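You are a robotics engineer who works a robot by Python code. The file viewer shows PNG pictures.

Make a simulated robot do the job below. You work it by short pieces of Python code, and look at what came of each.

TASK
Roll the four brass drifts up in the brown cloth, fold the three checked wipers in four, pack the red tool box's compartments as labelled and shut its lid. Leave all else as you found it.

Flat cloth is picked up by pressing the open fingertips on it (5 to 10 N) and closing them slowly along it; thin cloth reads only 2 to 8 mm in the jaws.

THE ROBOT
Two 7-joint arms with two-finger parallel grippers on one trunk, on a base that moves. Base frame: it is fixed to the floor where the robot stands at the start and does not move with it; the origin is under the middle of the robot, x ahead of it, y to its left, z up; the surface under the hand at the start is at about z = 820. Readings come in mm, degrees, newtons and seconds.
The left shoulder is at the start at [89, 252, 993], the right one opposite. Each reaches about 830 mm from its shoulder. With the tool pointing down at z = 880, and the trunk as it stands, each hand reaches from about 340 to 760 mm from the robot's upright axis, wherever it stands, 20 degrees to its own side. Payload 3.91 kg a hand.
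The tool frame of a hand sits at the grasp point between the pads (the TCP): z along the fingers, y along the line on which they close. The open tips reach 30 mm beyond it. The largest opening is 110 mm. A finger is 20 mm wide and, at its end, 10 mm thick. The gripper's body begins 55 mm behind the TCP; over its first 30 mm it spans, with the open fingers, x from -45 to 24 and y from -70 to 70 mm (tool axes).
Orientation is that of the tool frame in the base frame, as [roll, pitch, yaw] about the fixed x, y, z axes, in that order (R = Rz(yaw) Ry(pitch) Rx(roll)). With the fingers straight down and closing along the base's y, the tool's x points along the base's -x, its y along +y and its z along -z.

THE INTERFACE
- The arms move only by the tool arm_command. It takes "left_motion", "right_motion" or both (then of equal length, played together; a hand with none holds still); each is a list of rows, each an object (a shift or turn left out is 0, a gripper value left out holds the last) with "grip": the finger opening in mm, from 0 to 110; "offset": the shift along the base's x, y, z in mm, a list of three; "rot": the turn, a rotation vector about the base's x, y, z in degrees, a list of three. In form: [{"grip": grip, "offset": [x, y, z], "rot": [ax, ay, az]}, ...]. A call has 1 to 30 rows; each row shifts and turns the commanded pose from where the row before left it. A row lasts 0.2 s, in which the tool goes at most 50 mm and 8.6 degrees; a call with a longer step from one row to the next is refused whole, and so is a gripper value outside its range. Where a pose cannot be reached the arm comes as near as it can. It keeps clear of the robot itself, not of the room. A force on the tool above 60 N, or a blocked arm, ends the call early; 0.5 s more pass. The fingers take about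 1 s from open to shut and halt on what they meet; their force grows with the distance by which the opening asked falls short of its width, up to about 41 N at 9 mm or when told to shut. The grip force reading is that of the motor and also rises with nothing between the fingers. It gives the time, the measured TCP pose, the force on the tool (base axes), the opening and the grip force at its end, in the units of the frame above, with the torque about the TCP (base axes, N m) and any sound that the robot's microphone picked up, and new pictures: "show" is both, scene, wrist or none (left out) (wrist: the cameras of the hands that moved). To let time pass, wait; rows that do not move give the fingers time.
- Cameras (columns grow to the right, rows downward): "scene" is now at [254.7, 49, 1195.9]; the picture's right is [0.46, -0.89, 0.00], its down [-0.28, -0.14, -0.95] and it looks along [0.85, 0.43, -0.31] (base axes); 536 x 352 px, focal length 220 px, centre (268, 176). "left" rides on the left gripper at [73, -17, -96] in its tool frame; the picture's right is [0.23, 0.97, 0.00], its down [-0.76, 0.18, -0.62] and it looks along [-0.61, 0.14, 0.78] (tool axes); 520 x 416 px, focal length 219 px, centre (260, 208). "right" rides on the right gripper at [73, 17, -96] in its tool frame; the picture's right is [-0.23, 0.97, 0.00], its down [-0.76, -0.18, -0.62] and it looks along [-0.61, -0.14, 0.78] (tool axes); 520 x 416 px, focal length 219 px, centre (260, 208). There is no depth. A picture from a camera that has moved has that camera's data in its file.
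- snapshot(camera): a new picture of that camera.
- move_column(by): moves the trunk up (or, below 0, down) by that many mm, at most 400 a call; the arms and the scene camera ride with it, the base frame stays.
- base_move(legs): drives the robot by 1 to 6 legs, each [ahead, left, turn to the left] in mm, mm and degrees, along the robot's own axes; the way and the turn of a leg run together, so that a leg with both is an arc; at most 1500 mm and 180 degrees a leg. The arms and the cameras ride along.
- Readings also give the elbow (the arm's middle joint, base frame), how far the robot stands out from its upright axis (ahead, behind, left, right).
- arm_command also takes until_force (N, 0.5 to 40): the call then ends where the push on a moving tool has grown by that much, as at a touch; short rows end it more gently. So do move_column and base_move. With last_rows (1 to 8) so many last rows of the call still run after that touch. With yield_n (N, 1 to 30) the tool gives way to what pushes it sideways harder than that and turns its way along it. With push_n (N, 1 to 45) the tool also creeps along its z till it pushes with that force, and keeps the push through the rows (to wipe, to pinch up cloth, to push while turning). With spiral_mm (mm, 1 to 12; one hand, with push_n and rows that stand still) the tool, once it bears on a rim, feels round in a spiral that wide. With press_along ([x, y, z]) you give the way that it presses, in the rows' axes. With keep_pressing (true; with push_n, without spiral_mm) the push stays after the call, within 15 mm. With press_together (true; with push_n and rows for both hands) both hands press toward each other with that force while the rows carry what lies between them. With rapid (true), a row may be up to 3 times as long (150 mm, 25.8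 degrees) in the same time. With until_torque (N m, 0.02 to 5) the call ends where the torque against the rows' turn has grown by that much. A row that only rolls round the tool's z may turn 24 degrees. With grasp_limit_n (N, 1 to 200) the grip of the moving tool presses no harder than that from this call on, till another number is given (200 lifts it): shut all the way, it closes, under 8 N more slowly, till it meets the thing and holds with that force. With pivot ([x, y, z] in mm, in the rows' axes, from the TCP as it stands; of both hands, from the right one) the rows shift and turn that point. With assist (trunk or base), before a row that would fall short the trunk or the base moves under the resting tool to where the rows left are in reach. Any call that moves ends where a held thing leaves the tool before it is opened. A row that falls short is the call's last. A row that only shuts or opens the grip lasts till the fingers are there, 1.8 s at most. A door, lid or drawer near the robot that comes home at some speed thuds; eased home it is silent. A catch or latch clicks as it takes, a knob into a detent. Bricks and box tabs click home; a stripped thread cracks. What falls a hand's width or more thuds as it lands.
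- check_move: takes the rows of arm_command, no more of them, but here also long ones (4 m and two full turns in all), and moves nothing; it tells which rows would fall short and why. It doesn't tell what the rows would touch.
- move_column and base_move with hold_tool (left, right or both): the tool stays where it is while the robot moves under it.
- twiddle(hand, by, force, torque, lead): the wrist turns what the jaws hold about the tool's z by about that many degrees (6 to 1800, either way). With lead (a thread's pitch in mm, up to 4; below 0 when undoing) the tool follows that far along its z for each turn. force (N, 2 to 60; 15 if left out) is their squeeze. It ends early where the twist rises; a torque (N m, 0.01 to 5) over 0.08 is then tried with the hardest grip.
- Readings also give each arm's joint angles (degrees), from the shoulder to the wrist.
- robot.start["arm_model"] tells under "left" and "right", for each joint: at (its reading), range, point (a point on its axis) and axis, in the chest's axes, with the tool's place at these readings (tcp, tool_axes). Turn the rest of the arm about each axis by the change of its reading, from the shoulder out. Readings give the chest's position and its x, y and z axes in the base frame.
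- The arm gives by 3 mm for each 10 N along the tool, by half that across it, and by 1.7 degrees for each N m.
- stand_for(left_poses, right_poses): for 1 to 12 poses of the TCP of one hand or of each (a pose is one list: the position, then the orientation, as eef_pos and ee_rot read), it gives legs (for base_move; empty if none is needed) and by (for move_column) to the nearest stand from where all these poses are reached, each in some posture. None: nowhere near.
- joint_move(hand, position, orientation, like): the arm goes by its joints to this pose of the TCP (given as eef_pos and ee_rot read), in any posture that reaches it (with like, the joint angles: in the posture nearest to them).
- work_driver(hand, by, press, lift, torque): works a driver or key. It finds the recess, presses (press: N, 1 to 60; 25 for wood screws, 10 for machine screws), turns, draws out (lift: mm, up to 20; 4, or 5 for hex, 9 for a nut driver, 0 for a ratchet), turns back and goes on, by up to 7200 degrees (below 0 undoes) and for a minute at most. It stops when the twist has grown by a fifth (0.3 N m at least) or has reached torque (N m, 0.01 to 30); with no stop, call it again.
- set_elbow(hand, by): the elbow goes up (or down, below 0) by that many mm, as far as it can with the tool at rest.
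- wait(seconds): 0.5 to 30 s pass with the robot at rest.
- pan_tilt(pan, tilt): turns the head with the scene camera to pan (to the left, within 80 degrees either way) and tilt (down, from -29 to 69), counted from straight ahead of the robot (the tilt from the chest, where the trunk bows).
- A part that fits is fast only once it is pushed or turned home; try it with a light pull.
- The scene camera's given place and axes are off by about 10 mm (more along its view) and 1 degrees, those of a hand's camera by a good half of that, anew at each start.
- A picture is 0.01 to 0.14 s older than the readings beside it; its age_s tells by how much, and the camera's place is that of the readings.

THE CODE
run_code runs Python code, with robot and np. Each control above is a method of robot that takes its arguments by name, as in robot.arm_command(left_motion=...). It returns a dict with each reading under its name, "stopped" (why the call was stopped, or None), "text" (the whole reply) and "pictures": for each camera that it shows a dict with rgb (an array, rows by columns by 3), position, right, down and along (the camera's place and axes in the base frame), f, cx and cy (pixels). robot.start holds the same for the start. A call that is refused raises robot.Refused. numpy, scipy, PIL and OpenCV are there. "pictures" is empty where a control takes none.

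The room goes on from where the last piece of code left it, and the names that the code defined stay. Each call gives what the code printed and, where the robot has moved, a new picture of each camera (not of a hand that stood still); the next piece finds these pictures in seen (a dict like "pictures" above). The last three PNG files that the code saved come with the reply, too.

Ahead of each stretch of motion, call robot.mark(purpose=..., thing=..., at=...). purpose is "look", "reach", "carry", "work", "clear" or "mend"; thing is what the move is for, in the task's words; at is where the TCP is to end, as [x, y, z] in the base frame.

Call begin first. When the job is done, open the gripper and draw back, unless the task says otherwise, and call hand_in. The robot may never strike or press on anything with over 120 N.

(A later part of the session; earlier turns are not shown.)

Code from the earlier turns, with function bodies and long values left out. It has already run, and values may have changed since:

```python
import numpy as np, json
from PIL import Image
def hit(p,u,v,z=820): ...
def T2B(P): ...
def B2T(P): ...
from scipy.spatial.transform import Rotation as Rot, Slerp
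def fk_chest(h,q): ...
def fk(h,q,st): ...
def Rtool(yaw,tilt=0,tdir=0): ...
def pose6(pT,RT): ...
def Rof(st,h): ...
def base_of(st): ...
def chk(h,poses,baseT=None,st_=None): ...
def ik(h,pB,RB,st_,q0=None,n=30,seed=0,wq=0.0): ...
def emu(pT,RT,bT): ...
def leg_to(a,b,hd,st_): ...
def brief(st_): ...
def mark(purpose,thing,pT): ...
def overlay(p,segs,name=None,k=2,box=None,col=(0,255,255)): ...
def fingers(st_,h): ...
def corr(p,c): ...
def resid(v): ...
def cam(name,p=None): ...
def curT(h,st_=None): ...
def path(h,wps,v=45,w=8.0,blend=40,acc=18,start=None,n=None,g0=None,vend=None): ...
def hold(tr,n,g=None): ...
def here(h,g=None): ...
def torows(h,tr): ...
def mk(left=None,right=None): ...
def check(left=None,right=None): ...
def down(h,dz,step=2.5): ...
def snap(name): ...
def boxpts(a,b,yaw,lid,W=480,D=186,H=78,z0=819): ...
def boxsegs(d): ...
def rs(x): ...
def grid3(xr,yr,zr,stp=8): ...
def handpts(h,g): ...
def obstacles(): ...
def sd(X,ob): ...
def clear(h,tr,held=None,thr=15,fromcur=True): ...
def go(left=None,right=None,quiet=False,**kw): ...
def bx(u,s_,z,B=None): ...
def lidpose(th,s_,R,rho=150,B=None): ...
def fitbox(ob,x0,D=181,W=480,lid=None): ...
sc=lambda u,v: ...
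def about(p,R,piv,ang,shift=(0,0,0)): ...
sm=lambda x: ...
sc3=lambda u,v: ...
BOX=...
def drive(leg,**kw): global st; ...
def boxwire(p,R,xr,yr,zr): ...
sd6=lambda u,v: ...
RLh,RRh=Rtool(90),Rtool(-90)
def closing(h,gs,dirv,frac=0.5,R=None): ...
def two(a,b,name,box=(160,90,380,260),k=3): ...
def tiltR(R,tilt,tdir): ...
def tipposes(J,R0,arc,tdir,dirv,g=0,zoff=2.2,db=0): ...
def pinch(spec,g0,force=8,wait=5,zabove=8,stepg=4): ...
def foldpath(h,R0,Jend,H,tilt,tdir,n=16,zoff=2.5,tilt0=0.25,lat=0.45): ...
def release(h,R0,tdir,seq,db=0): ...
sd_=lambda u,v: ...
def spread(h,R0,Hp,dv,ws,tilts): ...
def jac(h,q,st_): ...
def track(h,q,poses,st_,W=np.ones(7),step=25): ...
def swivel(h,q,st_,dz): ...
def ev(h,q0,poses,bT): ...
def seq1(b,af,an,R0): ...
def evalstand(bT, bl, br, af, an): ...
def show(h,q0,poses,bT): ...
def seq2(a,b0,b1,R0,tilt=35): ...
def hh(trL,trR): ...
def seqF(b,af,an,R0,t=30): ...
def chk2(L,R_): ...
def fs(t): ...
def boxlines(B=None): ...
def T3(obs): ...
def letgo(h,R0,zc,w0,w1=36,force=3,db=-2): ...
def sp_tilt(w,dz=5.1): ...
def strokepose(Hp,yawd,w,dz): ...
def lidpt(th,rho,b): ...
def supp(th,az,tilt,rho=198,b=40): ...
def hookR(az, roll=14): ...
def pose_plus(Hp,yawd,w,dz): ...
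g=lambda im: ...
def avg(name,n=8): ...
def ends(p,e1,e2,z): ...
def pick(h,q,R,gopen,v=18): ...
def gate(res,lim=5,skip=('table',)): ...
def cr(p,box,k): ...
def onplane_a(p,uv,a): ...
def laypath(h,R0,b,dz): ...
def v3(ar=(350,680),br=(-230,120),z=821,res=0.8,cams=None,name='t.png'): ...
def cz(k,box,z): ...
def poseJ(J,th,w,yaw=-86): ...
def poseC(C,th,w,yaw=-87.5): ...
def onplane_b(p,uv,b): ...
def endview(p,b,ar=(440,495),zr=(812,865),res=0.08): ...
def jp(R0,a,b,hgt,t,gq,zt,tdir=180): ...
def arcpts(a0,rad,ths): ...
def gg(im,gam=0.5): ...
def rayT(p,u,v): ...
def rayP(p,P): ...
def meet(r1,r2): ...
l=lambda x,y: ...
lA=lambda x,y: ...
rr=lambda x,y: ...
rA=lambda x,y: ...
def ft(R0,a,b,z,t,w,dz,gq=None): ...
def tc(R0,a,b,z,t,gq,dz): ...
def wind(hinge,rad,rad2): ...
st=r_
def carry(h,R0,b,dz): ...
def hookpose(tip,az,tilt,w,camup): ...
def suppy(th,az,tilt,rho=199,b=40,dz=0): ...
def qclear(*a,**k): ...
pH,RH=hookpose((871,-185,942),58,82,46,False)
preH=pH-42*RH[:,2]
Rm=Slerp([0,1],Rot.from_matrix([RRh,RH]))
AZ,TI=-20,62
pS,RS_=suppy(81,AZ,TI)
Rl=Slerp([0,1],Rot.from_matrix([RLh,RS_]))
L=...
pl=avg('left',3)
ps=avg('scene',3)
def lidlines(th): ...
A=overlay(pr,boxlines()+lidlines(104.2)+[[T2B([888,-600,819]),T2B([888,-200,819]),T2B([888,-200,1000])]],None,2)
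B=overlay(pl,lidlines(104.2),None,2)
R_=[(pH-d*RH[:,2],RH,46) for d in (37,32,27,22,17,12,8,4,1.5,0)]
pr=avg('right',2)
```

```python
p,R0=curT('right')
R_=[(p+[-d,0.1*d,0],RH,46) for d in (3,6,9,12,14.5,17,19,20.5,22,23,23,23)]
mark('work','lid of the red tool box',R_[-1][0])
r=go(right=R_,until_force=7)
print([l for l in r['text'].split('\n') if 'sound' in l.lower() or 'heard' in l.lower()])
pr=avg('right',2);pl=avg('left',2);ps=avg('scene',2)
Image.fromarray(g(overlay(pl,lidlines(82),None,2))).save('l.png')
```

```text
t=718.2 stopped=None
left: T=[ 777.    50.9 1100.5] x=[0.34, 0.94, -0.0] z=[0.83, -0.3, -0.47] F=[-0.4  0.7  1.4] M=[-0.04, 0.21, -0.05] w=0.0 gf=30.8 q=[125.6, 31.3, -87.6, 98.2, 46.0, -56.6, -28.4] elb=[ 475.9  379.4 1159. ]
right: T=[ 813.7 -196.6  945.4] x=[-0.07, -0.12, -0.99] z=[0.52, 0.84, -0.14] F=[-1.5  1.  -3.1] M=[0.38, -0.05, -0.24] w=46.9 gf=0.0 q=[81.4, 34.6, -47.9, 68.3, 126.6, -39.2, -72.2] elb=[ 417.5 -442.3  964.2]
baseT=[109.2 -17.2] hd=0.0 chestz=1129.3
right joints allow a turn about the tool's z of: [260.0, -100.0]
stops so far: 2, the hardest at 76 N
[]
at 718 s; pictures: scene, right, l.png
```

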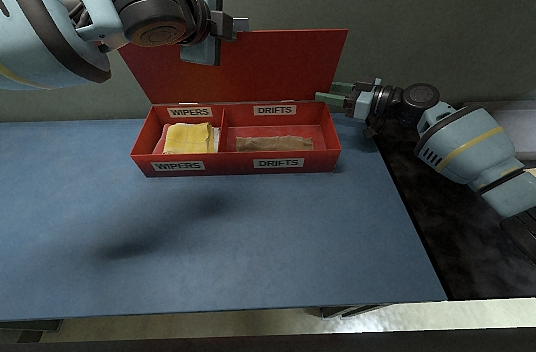

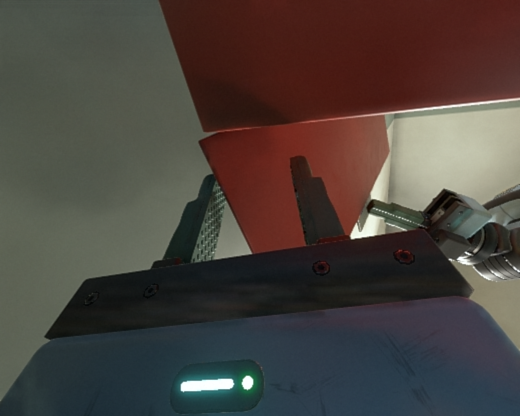

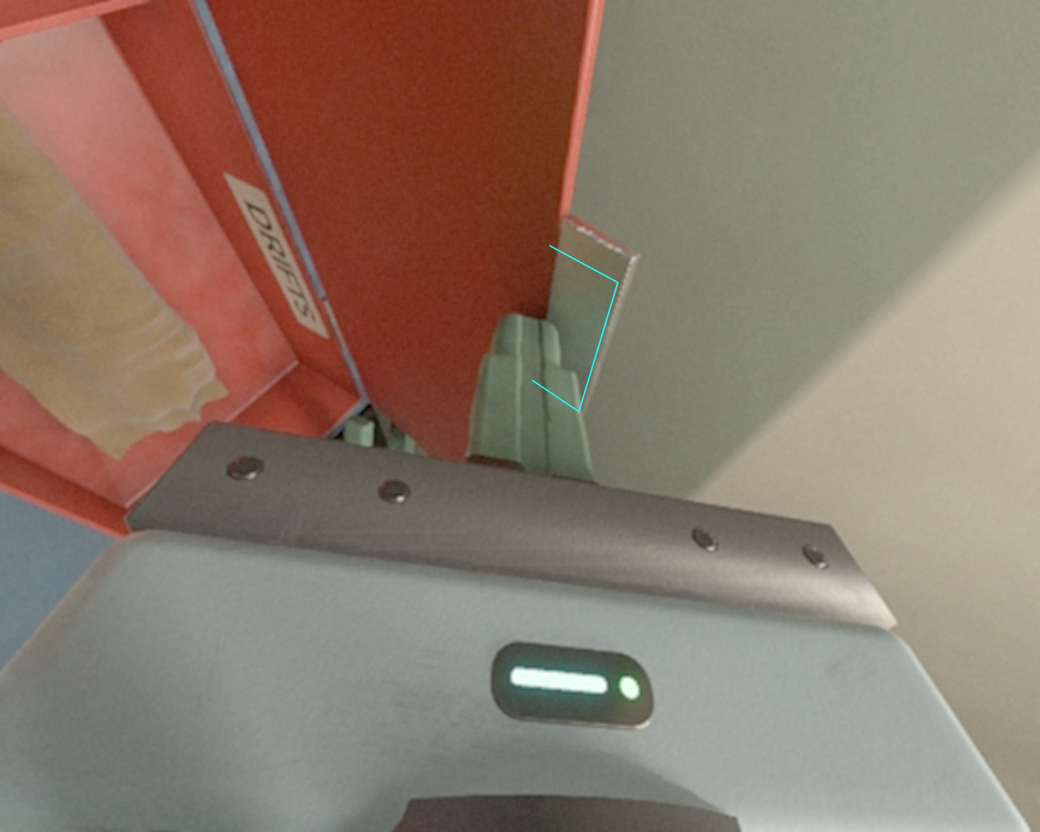

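```python
print(curT('left')); print(curT('right')); print(BOX)
```

```text
(array([ 777. ,   50.9, 1100.5]), array([[ 0.3,  0.4,  0.8],
       [ 0.9, -0.2, -0.3],
       [-0. ,  0.9, -0.5]]))
(array([ 813.7, -196.6,  945.4]), array([[-0.1, -0.8,  0.5],
       [-0.1,  0.5,  0.8],
       [-1. ,  0. , -0.1]]))
{'a': np.float64(653.7576888851586), 'b': np.float64(280.1006345656289), 'yaw': np.float64(0.5230294043505404), 'lid': np.float64(104.15071702609208)}
at 718 s; pictures: none, as the robot has not moved
```

```python
ps=avg('scene',4);pl=avg('left',4);pr=avg('right',4)
overlay(ps,boxlines()+lidlines(82),'s.png',2)
Image.fromarray(cr(pl,(0,0,520,416),2)).save('l.png')
Image.fromarray(cr(pr,(0,0,520,416),2)).save('r.png')
pR,RR=curT('right')
np.set_printoptions(precision=3,suppress=True)
print(RR, RH)
print(st['text'])
```

```text
[[-0.075 -0.848  0.525]
 [-0.119  0.53   0.84 ]
 [-0.99   0.    -0.141]] [[-0.074 -0.848  0.525]
 [-0.118  0.53   0.84 ]
 [-0.99   0.    -0.139]]
time_s: 718.2
left_eef_pos: [710.0, 319.8, 1100.5]
left_ee_rot: [118.2, 0.0, 90.5]
left_force: [-0.6, 0.5, 1.4]
left_mean force: [-0.57, 0.61, 1.46]
left_moment: [-0.04, 0.21, -0.05]
left_grip_width: 0.0
left_grip_force: 30.8
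left_joint angles: [125.6, 31.3, -87.6, 98.2, 46.0, -56.6, -28.4]
left_elbow: [312.9, 522.0, 1159.0]
right_eef_pos: [831.0, 100.8, 945.4]
right_ee_rot: [179.9, 81.9, -101.6]
right_force: [-1.7, 0.4, -3.1]
right_mean force: [-1.69, 0.51, -3.03]
right_moment: [0.38, -0.05, -0.24]
right_grip_width: 46.9
right_grip_force: 0.0
right_joint angles: [81.4, 34.6, -47.9, 68.3, 126.6, -39.2, -72.2]
right_elbow: [546.0, -268.1, 964.2]
right joints allow a turn about the tool's z of: [260.0, -100.0]
trunk travel left (down, up): [-384.0, 130.0]
robot x, y, heading: [108.3, 22.1, 20.5]
stands out: [750.0, 300.0, 460.0, 500.0]
chest position: [156.2, 37.7, 1129.3]
chest axes: [[0.8259, 0.3065, -0.4733], [-0.3479, 0.9375, 0.0], [0.4437, 0.1647, 0.8809]]
head pan, tilt: [-1.7, 53.7]
stops so far: 2, the hardest at 76 N
at 718 s; pictures: s.png, l.png, r.png
```

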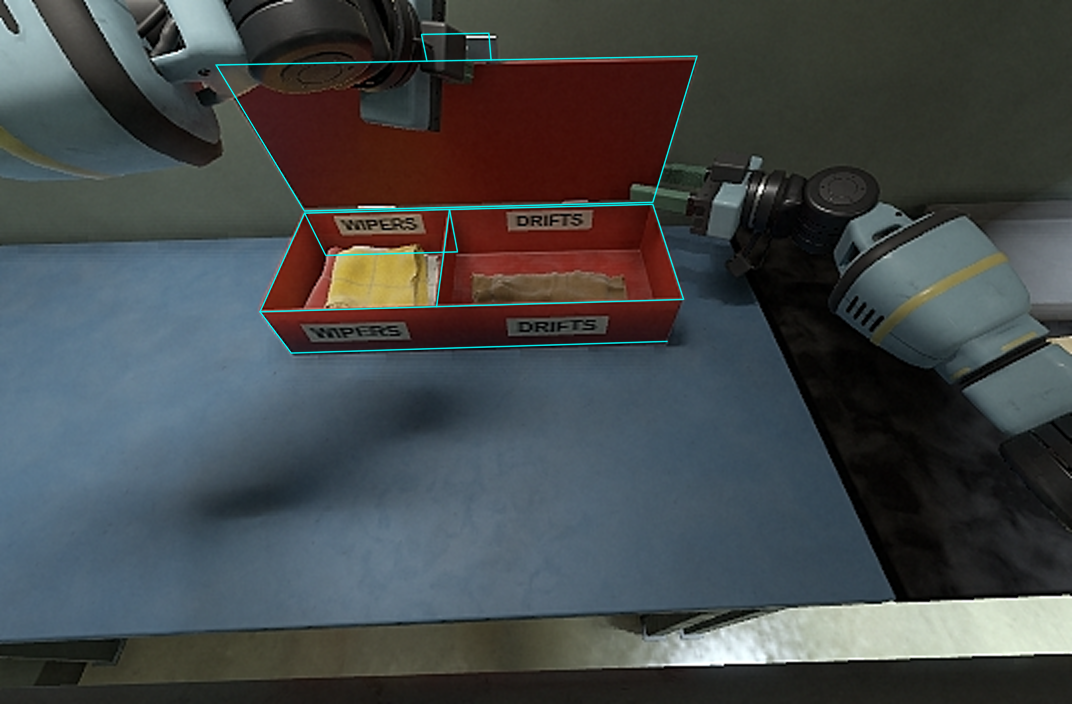

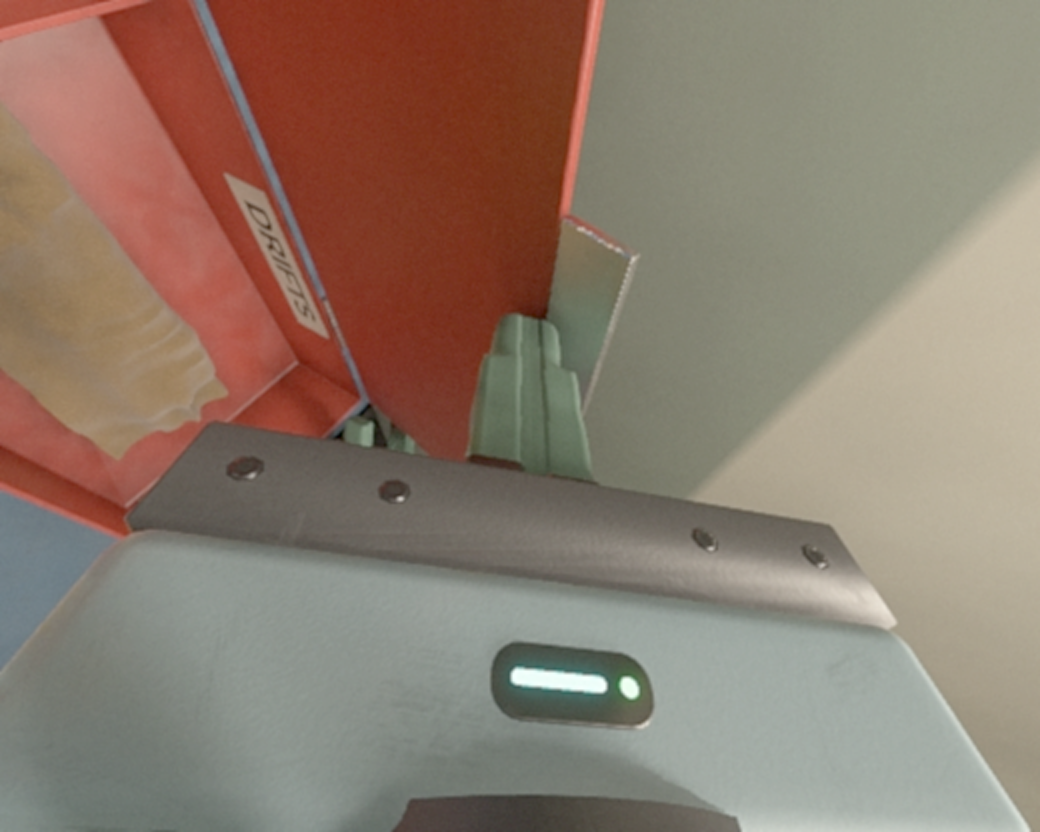

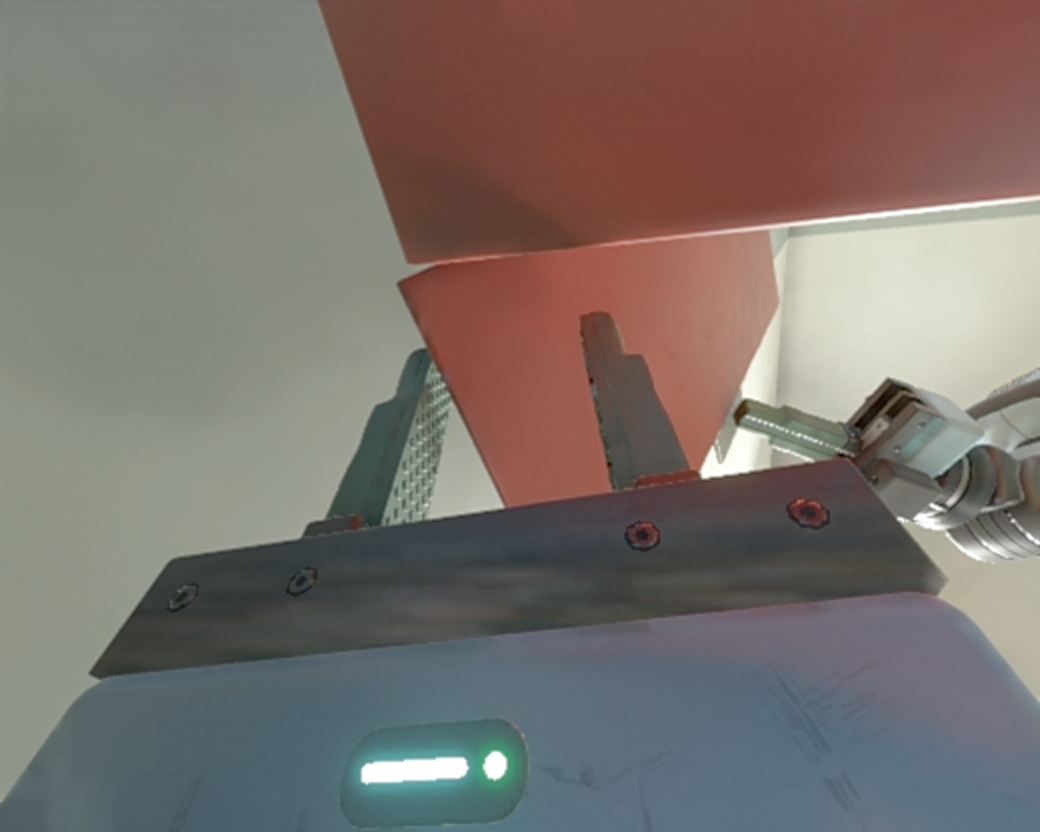

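```python
pR,RR=curT('right')
BOX['lid']=82
trR=path('right',[(pR+[-14,-56,6],RH,46),(np.array([735,-310,985.]),RH,60)],v=30,acc=10,blend=25)
n=len(trR);print(n)
clear('right',trR,thr=25)
ths=np.r_[[81,81,80.5],np.linspace(79.5,71,n-3)]
trL=[suppy(t,AZ,TI)+(0,) for t in ths]
ok=check(left=trL,right=trR)
```

```text
8
right clearance: {'fing-lid': (3.4, 1)}
rows 8 every row is in reach
at 718 s; pictures: scene
```

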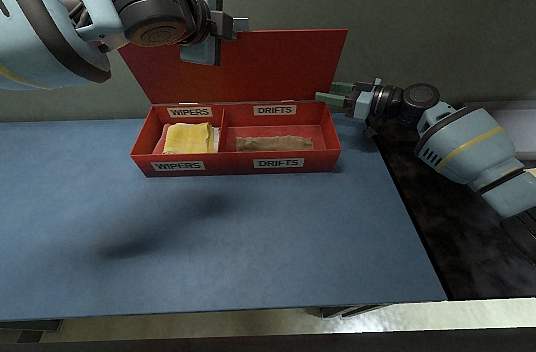

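```python
mark('work','shut the lid of the red tool box',trL[-1][0])
r=go(left=trL,right=trR)
ps=avg('scene',3);pl=avg('left',3);pr=avg('right',3)
overlay(ps,boxlines()+lidlines(72),'s.png',2)
Image.fromarray(cr(pl,(0,0,520,416),2)).save('l.png')
Image.fromarray(cr(pr,(0,0,520,416),2)).save('r.png')
```

```text
t=720.4 stopped=None
left: T=[ 742.355   50.094 1092.1  ] x=[0.34, 0.94, 0.0] z=[0.83, -0.3, -0.47] F=[-0.843  0.315  0.9  ] M=[-0.04, 0.13, -0.07] w=0.0 gf=30.7 q=[124.5, 33.9, -87.3, 106.9, 42.2, -60.8, -23.3] elb=[ 469.255  392.734 1153.9  ]
right: T=[ 734.023 -309.991  985.3  ] x=[-0.07, -0.11, -0.99] z=[0.52, 0.84, -0.13] F=[-1.382  1.157 -3.   ] M=[0.37, -0.05, -0.24] w=59.7 gf=0.1 q=[71.4, 55.2, -39.1, 85.5, 135.5, -43.4, -71.4] elb=[ 333.915 -534.914  986.1  ]
baseT=[109.181 -17.227] hd=0.0 chestz=1129.8
left joints allow a turn about the tool's z of: [200.0, -270.0]
right joints allow a turn about the tool's z of: [260.0, -110.0]
stops so far: 2, the hardest at 76 N
at 720 s; pictures: scene, right, left, s.png, l.png, r.png
```

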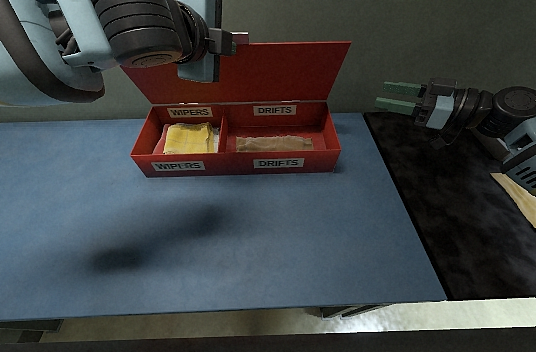

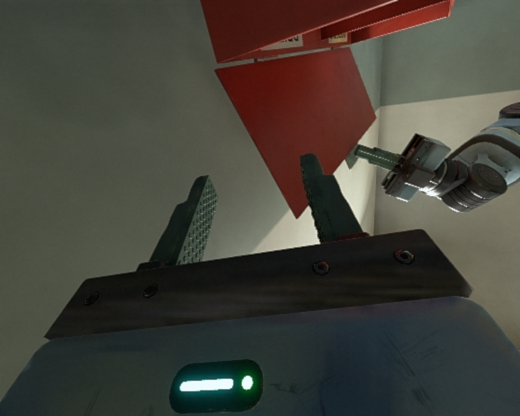

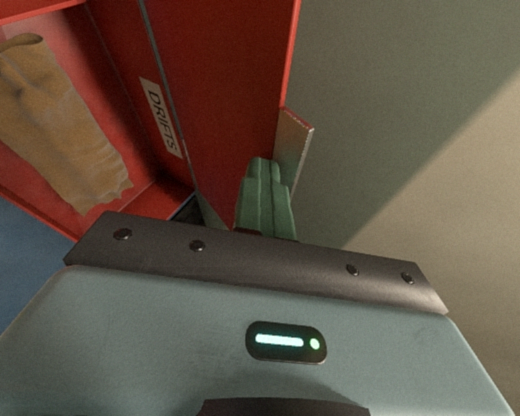

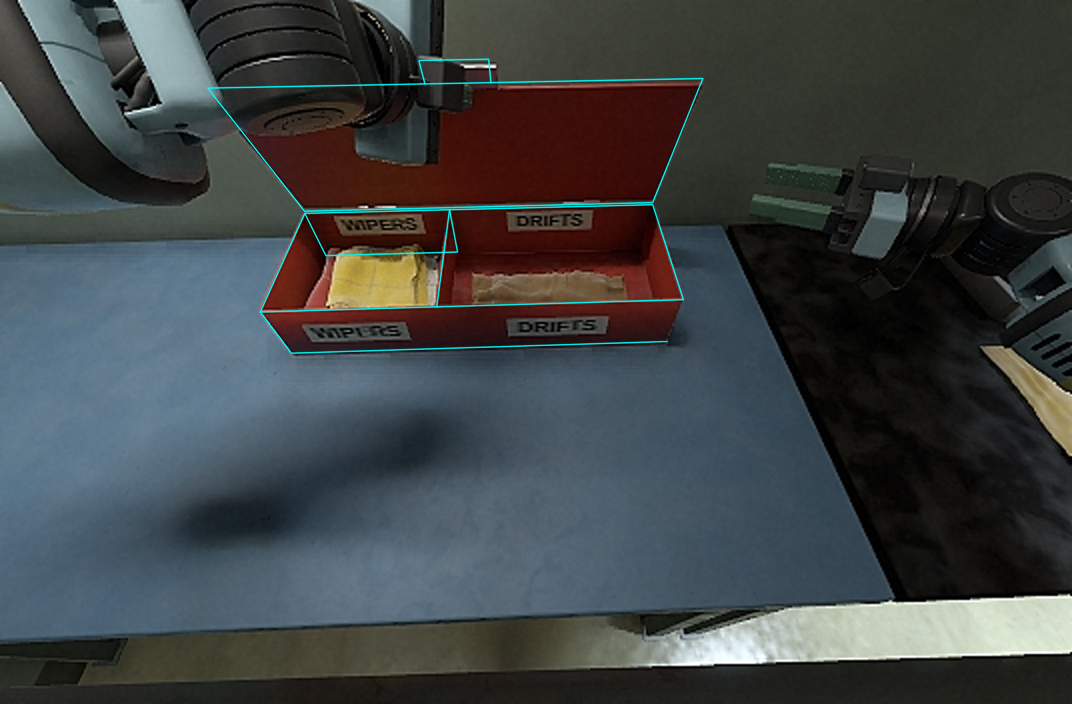

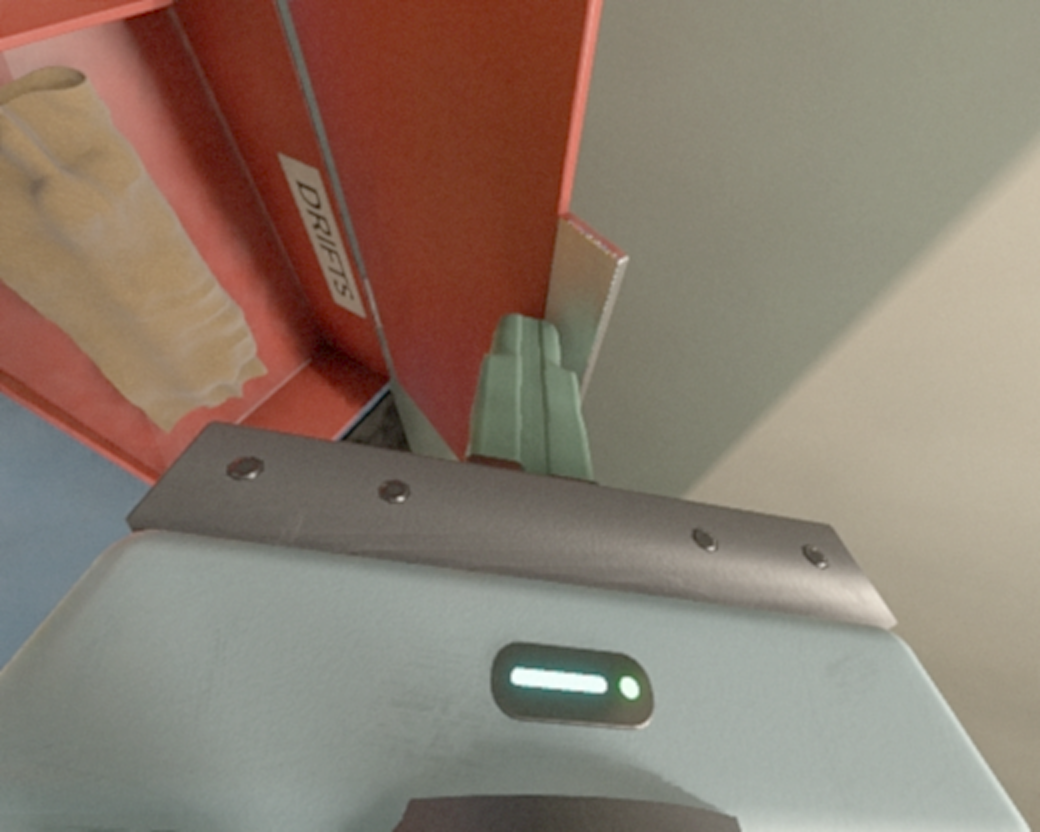

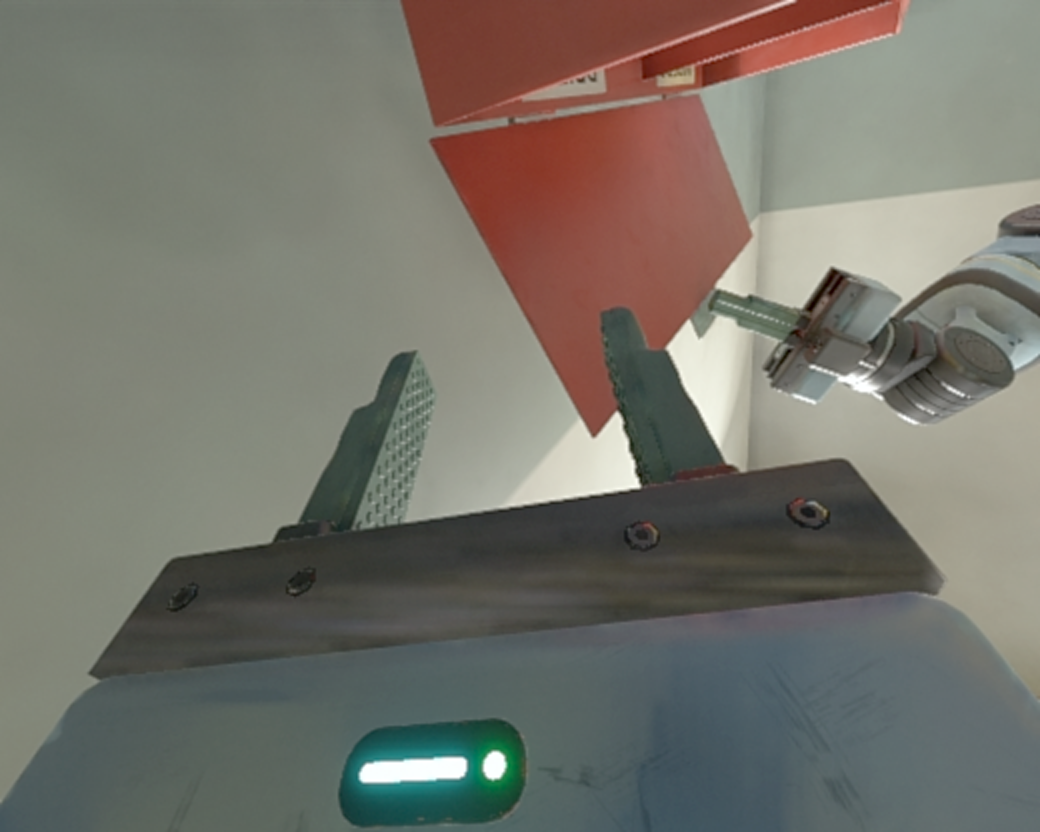

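```python
inc=np.array([1.5,3,4.5,5.5,6,6,6,6,6,5.5,4.5,3,1.5]);inc=inc/inc.sum()*(71-12)
ths=71-np.cumsum(inc)
trL=[suppy(t,AZ,TI)+(0,) for t in ths]
BOX['lid']=104
clear('left',trL,thr=25)
if check(left=trL):
    mark('work','shut the lid of the red tool box',trL[-1][0])
    r=go(left=trL)
    ps=avg('scene',3);pl=avg('left',3);pr=avg('right',3)
    overlay(ps,boxlines()+lidlines(14),'s.png',2)
    Image.fromarray(cr(pl,(0,0,520,416),2)).save('l.png')
    Image.fromarray(cr(pr,(0,0,520,416),2)).save('r.png')
```

```text
left clearance: {}
rows 13 every row is in reach
t=723.4 stopped=None
left: T=[613.925  51.244 945.5  ] x=[0.34, 0.94, 0.0] z=[0.83, -0.3, -0.47] F=[ 0.151  0.691 -1.   ] M=[-0.07, 0.18, -0.07] w=0.0 gf=29.9 q=[108.4, 38.5, -97.0, 131.9, 13.6, -74.4, -3.5] elb=[ 453.304  415.46  1067.   ]
right: T=[ 734.339 -310.003  985.3  ] x=[-0.07, -0.11, -0.99] z=[0.52, 0.84, -0.13] F=[-1.675  0.946 -3.2  ] M=[0.4, -0.07, -0.26] w=59.7 gf=0.1 q=[71.7, 55.2, -39.1, 85.6, 135.4, -43.4, -71.2] elb=[ 333.915 -534.914  986.1  ]
baseT=[109.181 -17.227] hd=0.0 chestz=1128.4
left joints allow a turn about the tool's z of: [220.0, -260.0]
stops so far: 2, the hardest at 76 N
at 723 s; pictures: scene, left, s.png, l.png, r.png
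```

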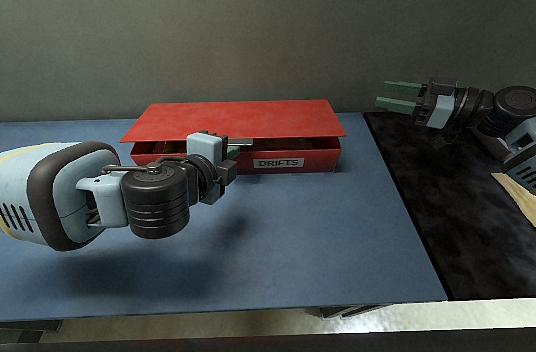

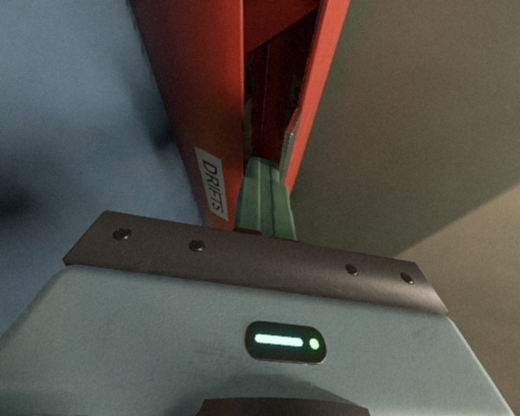

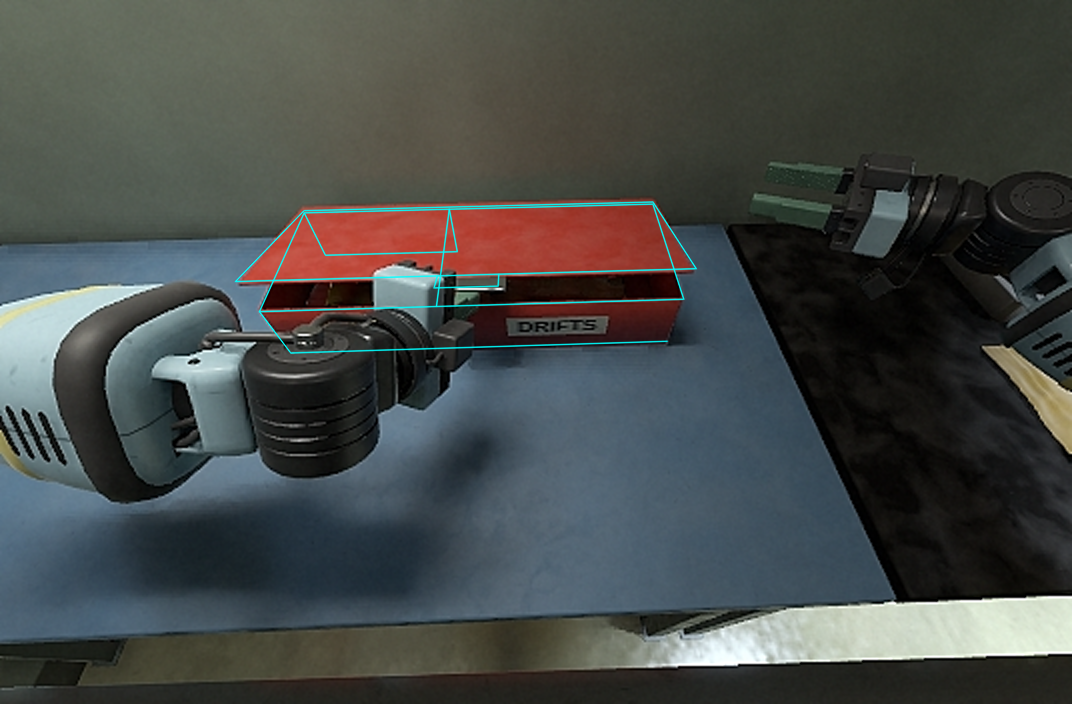

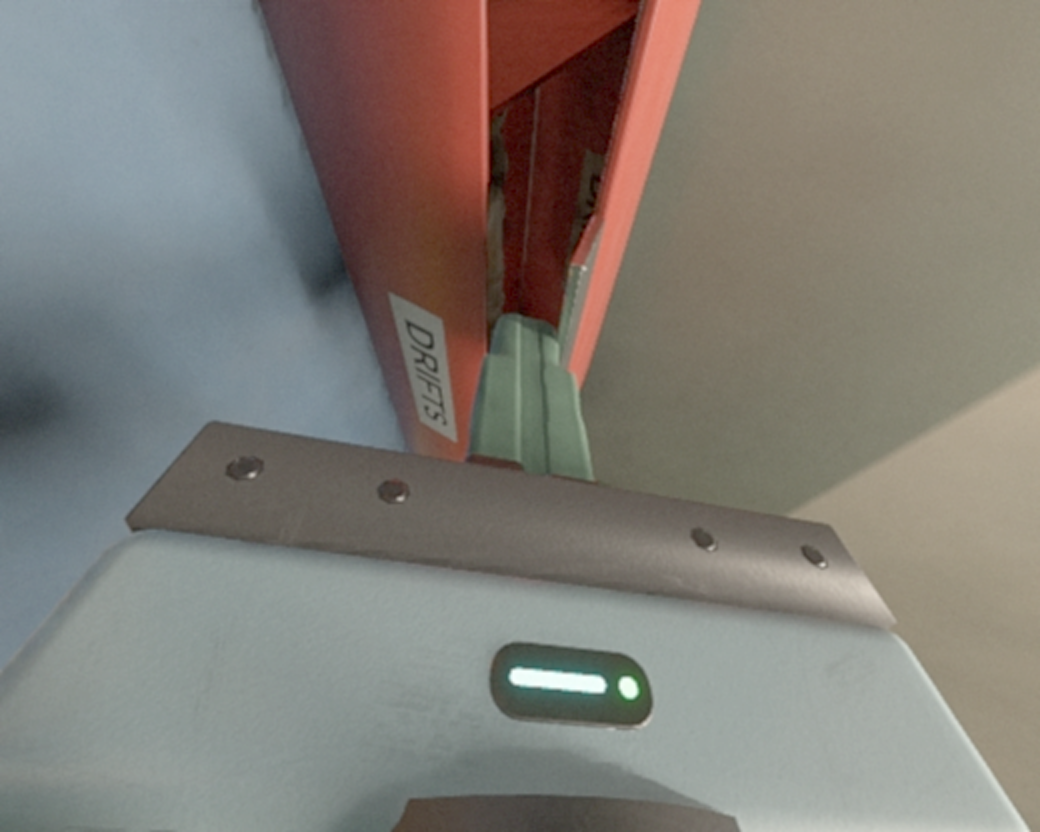

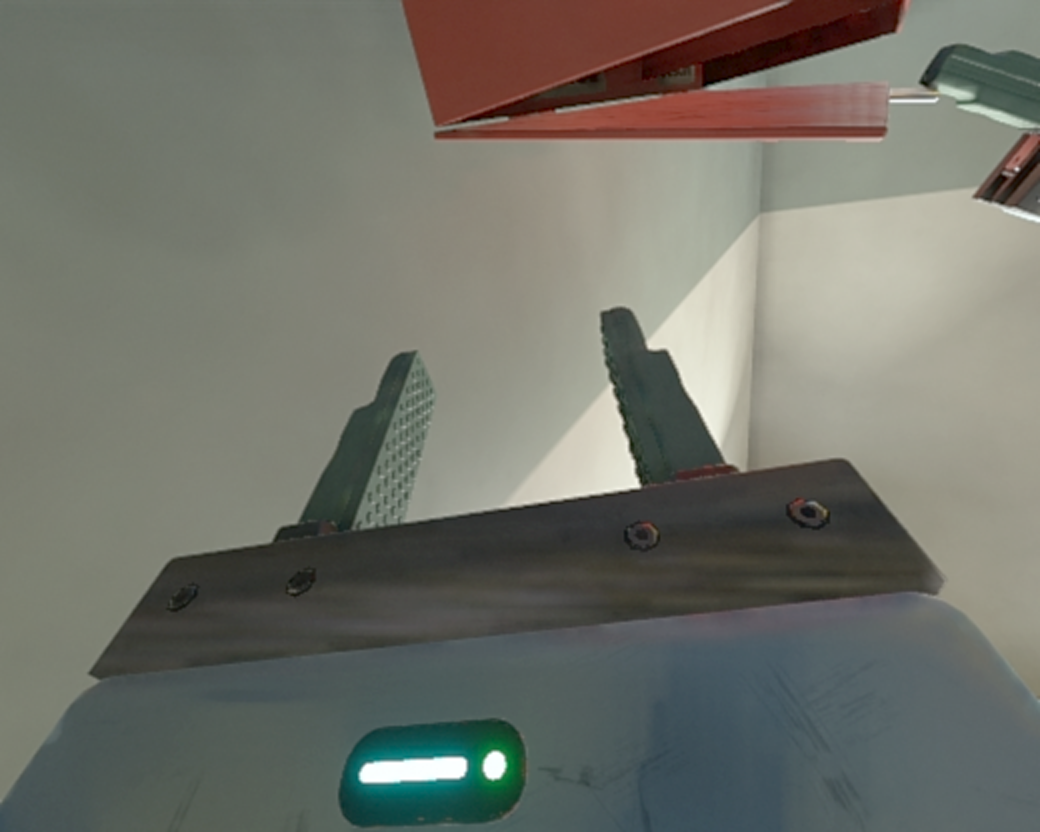

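```python
ths=[11.2,9.8,8.2,6.6,5,3.4,2,0.7]
trL=[suppy(t,AZ,TI,rho=199+ (12-t)*0.15)+(0,) for t in ths]
for dz in (-2,-6,-10,-14,-17,-19):
    trL.append(suppy(0,AZ,TI,rho=201-dz*0.1,dz=dz)+(0,))
BOX['lid']=104
clear('left',trL,thr=40)
if check(left=trL):
    mark('work','shut the lid of the red tool box',trL[-1][0])
    r=go(left=trL)
    print(r['text'])
    ps=avg('scene',3);pl=avg('left',3);pr=avg('right',3)
    overlay(ps,boxlines()+lidlines(0),'s.png',2)
    Image.fromarray(cr(pl,(0,0,520,416),2)).save('l.png')
    Image.fromarray(cr(pr,(0,0,520,416),2)).save('r.png')
```

```text
left clearance: {'fing-front': (16.6, 9), 'fing-div': (34.8, 9), 'body-table': (31.3, 14)}
rows 14 every row is in reach
t=726.5 stopped=None
left: T=[604.679  50.217 885.5  ] x=[0.35, 0.94, 0.0] z=[0.83, -0.31, -0.46] F=[-0.071  0.667  1.4  ] M=[-0.04, 0.14, -0.06] w=0.0 gf=30.8 q=[100.7, 37.7, -101.7, 129.0, 1.5, -72.6, 0.1] elb=[ 444.681  412.385 1029.2  ]
right: T=[ 734.374 -309.909  985.1  ] x=[-0.07, -0.11, -0.99] z=[0.52, 0.84, -0.13] F=[-1.394  0.841 -3.1  ] M=[0.38, -0.05, -0.23] w=59.7 gf=0.0 q=[71.5, 55.1, -39.1, 85.4, 135.5, -43.4, -71.4] elb=[ 333.961 -533.65   985.9  ]
baseT=[109.181 -17.227] hd=0.0 chestz=1129.3
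left joints allow a turn about the tool's z of: [220.0, -260.0]
heard: thud
stops so far: 2, the hardest at 76 N
time_s: 726.5
left_eef_pos: [548.8, 258.8, 885.5]
left_ee_rot: [117.7, 0.0, 90.3]
left_force: [-0.3, 0.6, 1.4]
left_moment: [-0.04, 0.14, -0.06]
left_grip_width: 0.0
left_grip_force: 30.8
left_joint angles: [100.7, 37.7, -101.7, 129.0, 1.5, -72.6, 0.1]
left_elbow: [272.1, 542.0, 1029.2]
right_eef_pos: [796.4, -33.1, 985.1]
right_ee_rot: [-179.0, 82.3, -100.4]
right_force: [-1.6, 0.3, -3.1]
right_moment: [0.38, -0.05, -0.23]
right_grip_width: 59.7
right_grip_force: 0.0
right_joint angles: [71.5, 55.1, -39.1, 85.4, 135.5, -43.4, -71.4]
right_elbow: [499.7, -382.9, 985.9]
left joints allow a turn about the tool's z of: [220.0, -260.0]
trunk travel left (down, up): [-384.0, 130.0]
robot x, y, heading: [108.3, 22.1, 20.5]
stands out: [680.0, 300.0, 500.0, 590.0]
chest position: [156.4, 37.7, 1129.3]
chest axes: [[0.826, 0.3065, -0.4731], [-0.3479, 0.9375, 0.0], [0.4436, 0.1646, 0.881]]
head pan, tilt: [-1.7, 53.7]
heard: thud
stops so far: 2, the hardest at 76 N
at 726 s; pictures: scene, left, s.png, l.png, r.png
```

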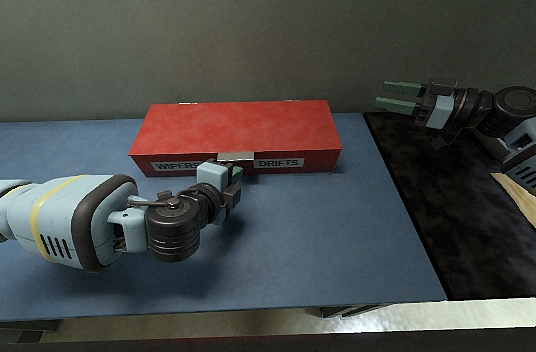

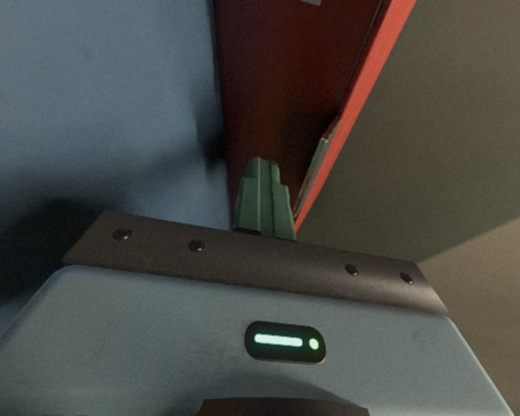

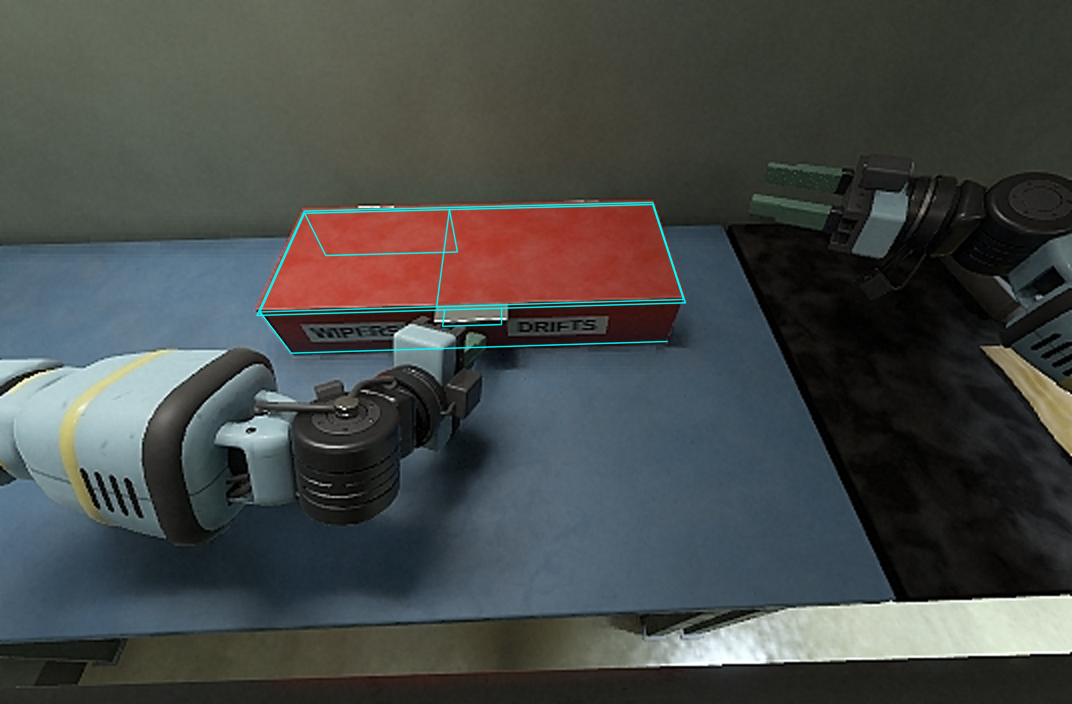

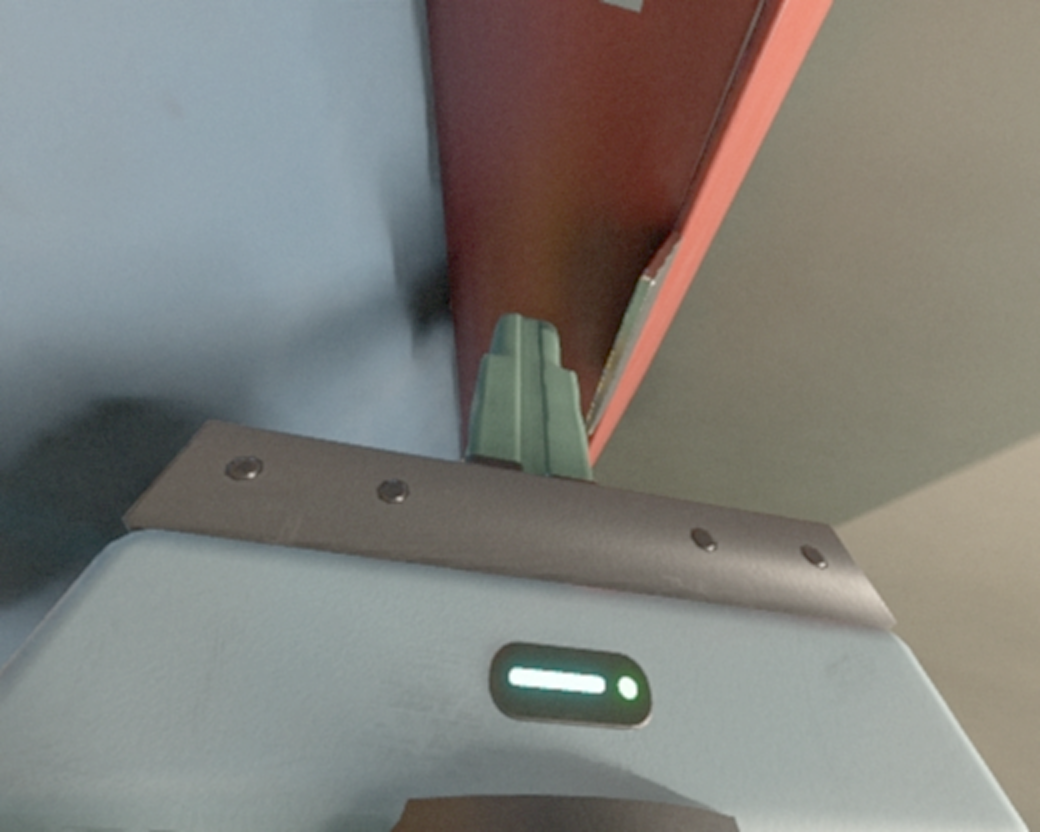

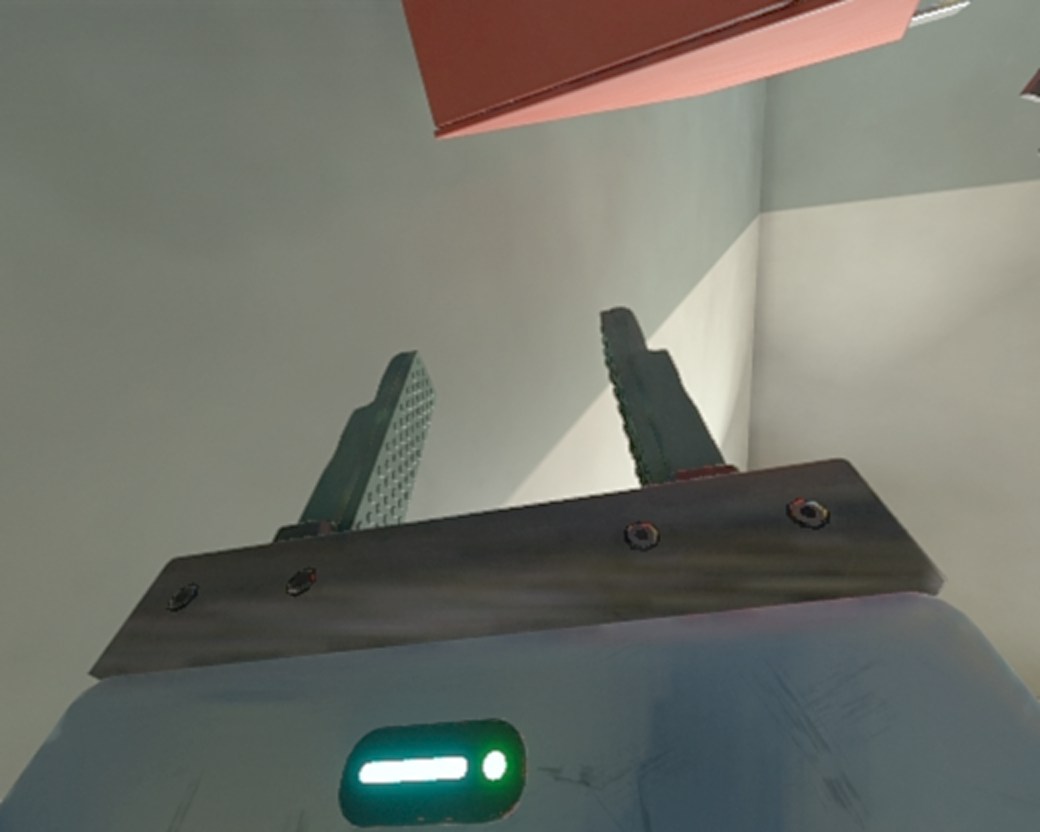

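```python
print(curT('left')[0],curT('right')[0],st['time_s'])
ps=avg('scene',6);pl=avg('left',6);pr=avg('right',6)
Image.fromarray(cr(pr,(190,0,500,90),4)).save('r.png')
Image.fromarray(cr(pl,(200,0,440,240),4)).save('l.png')
Image.fromarray(cr(ps,(110,85,360,195),5)).save('s.png')
```

```text
[604.679  50.217 885.5  ] [ 734.374 -309.909  985.1  ] 726.5
at 726 s; pictures: r.png, l.png, s.png
```

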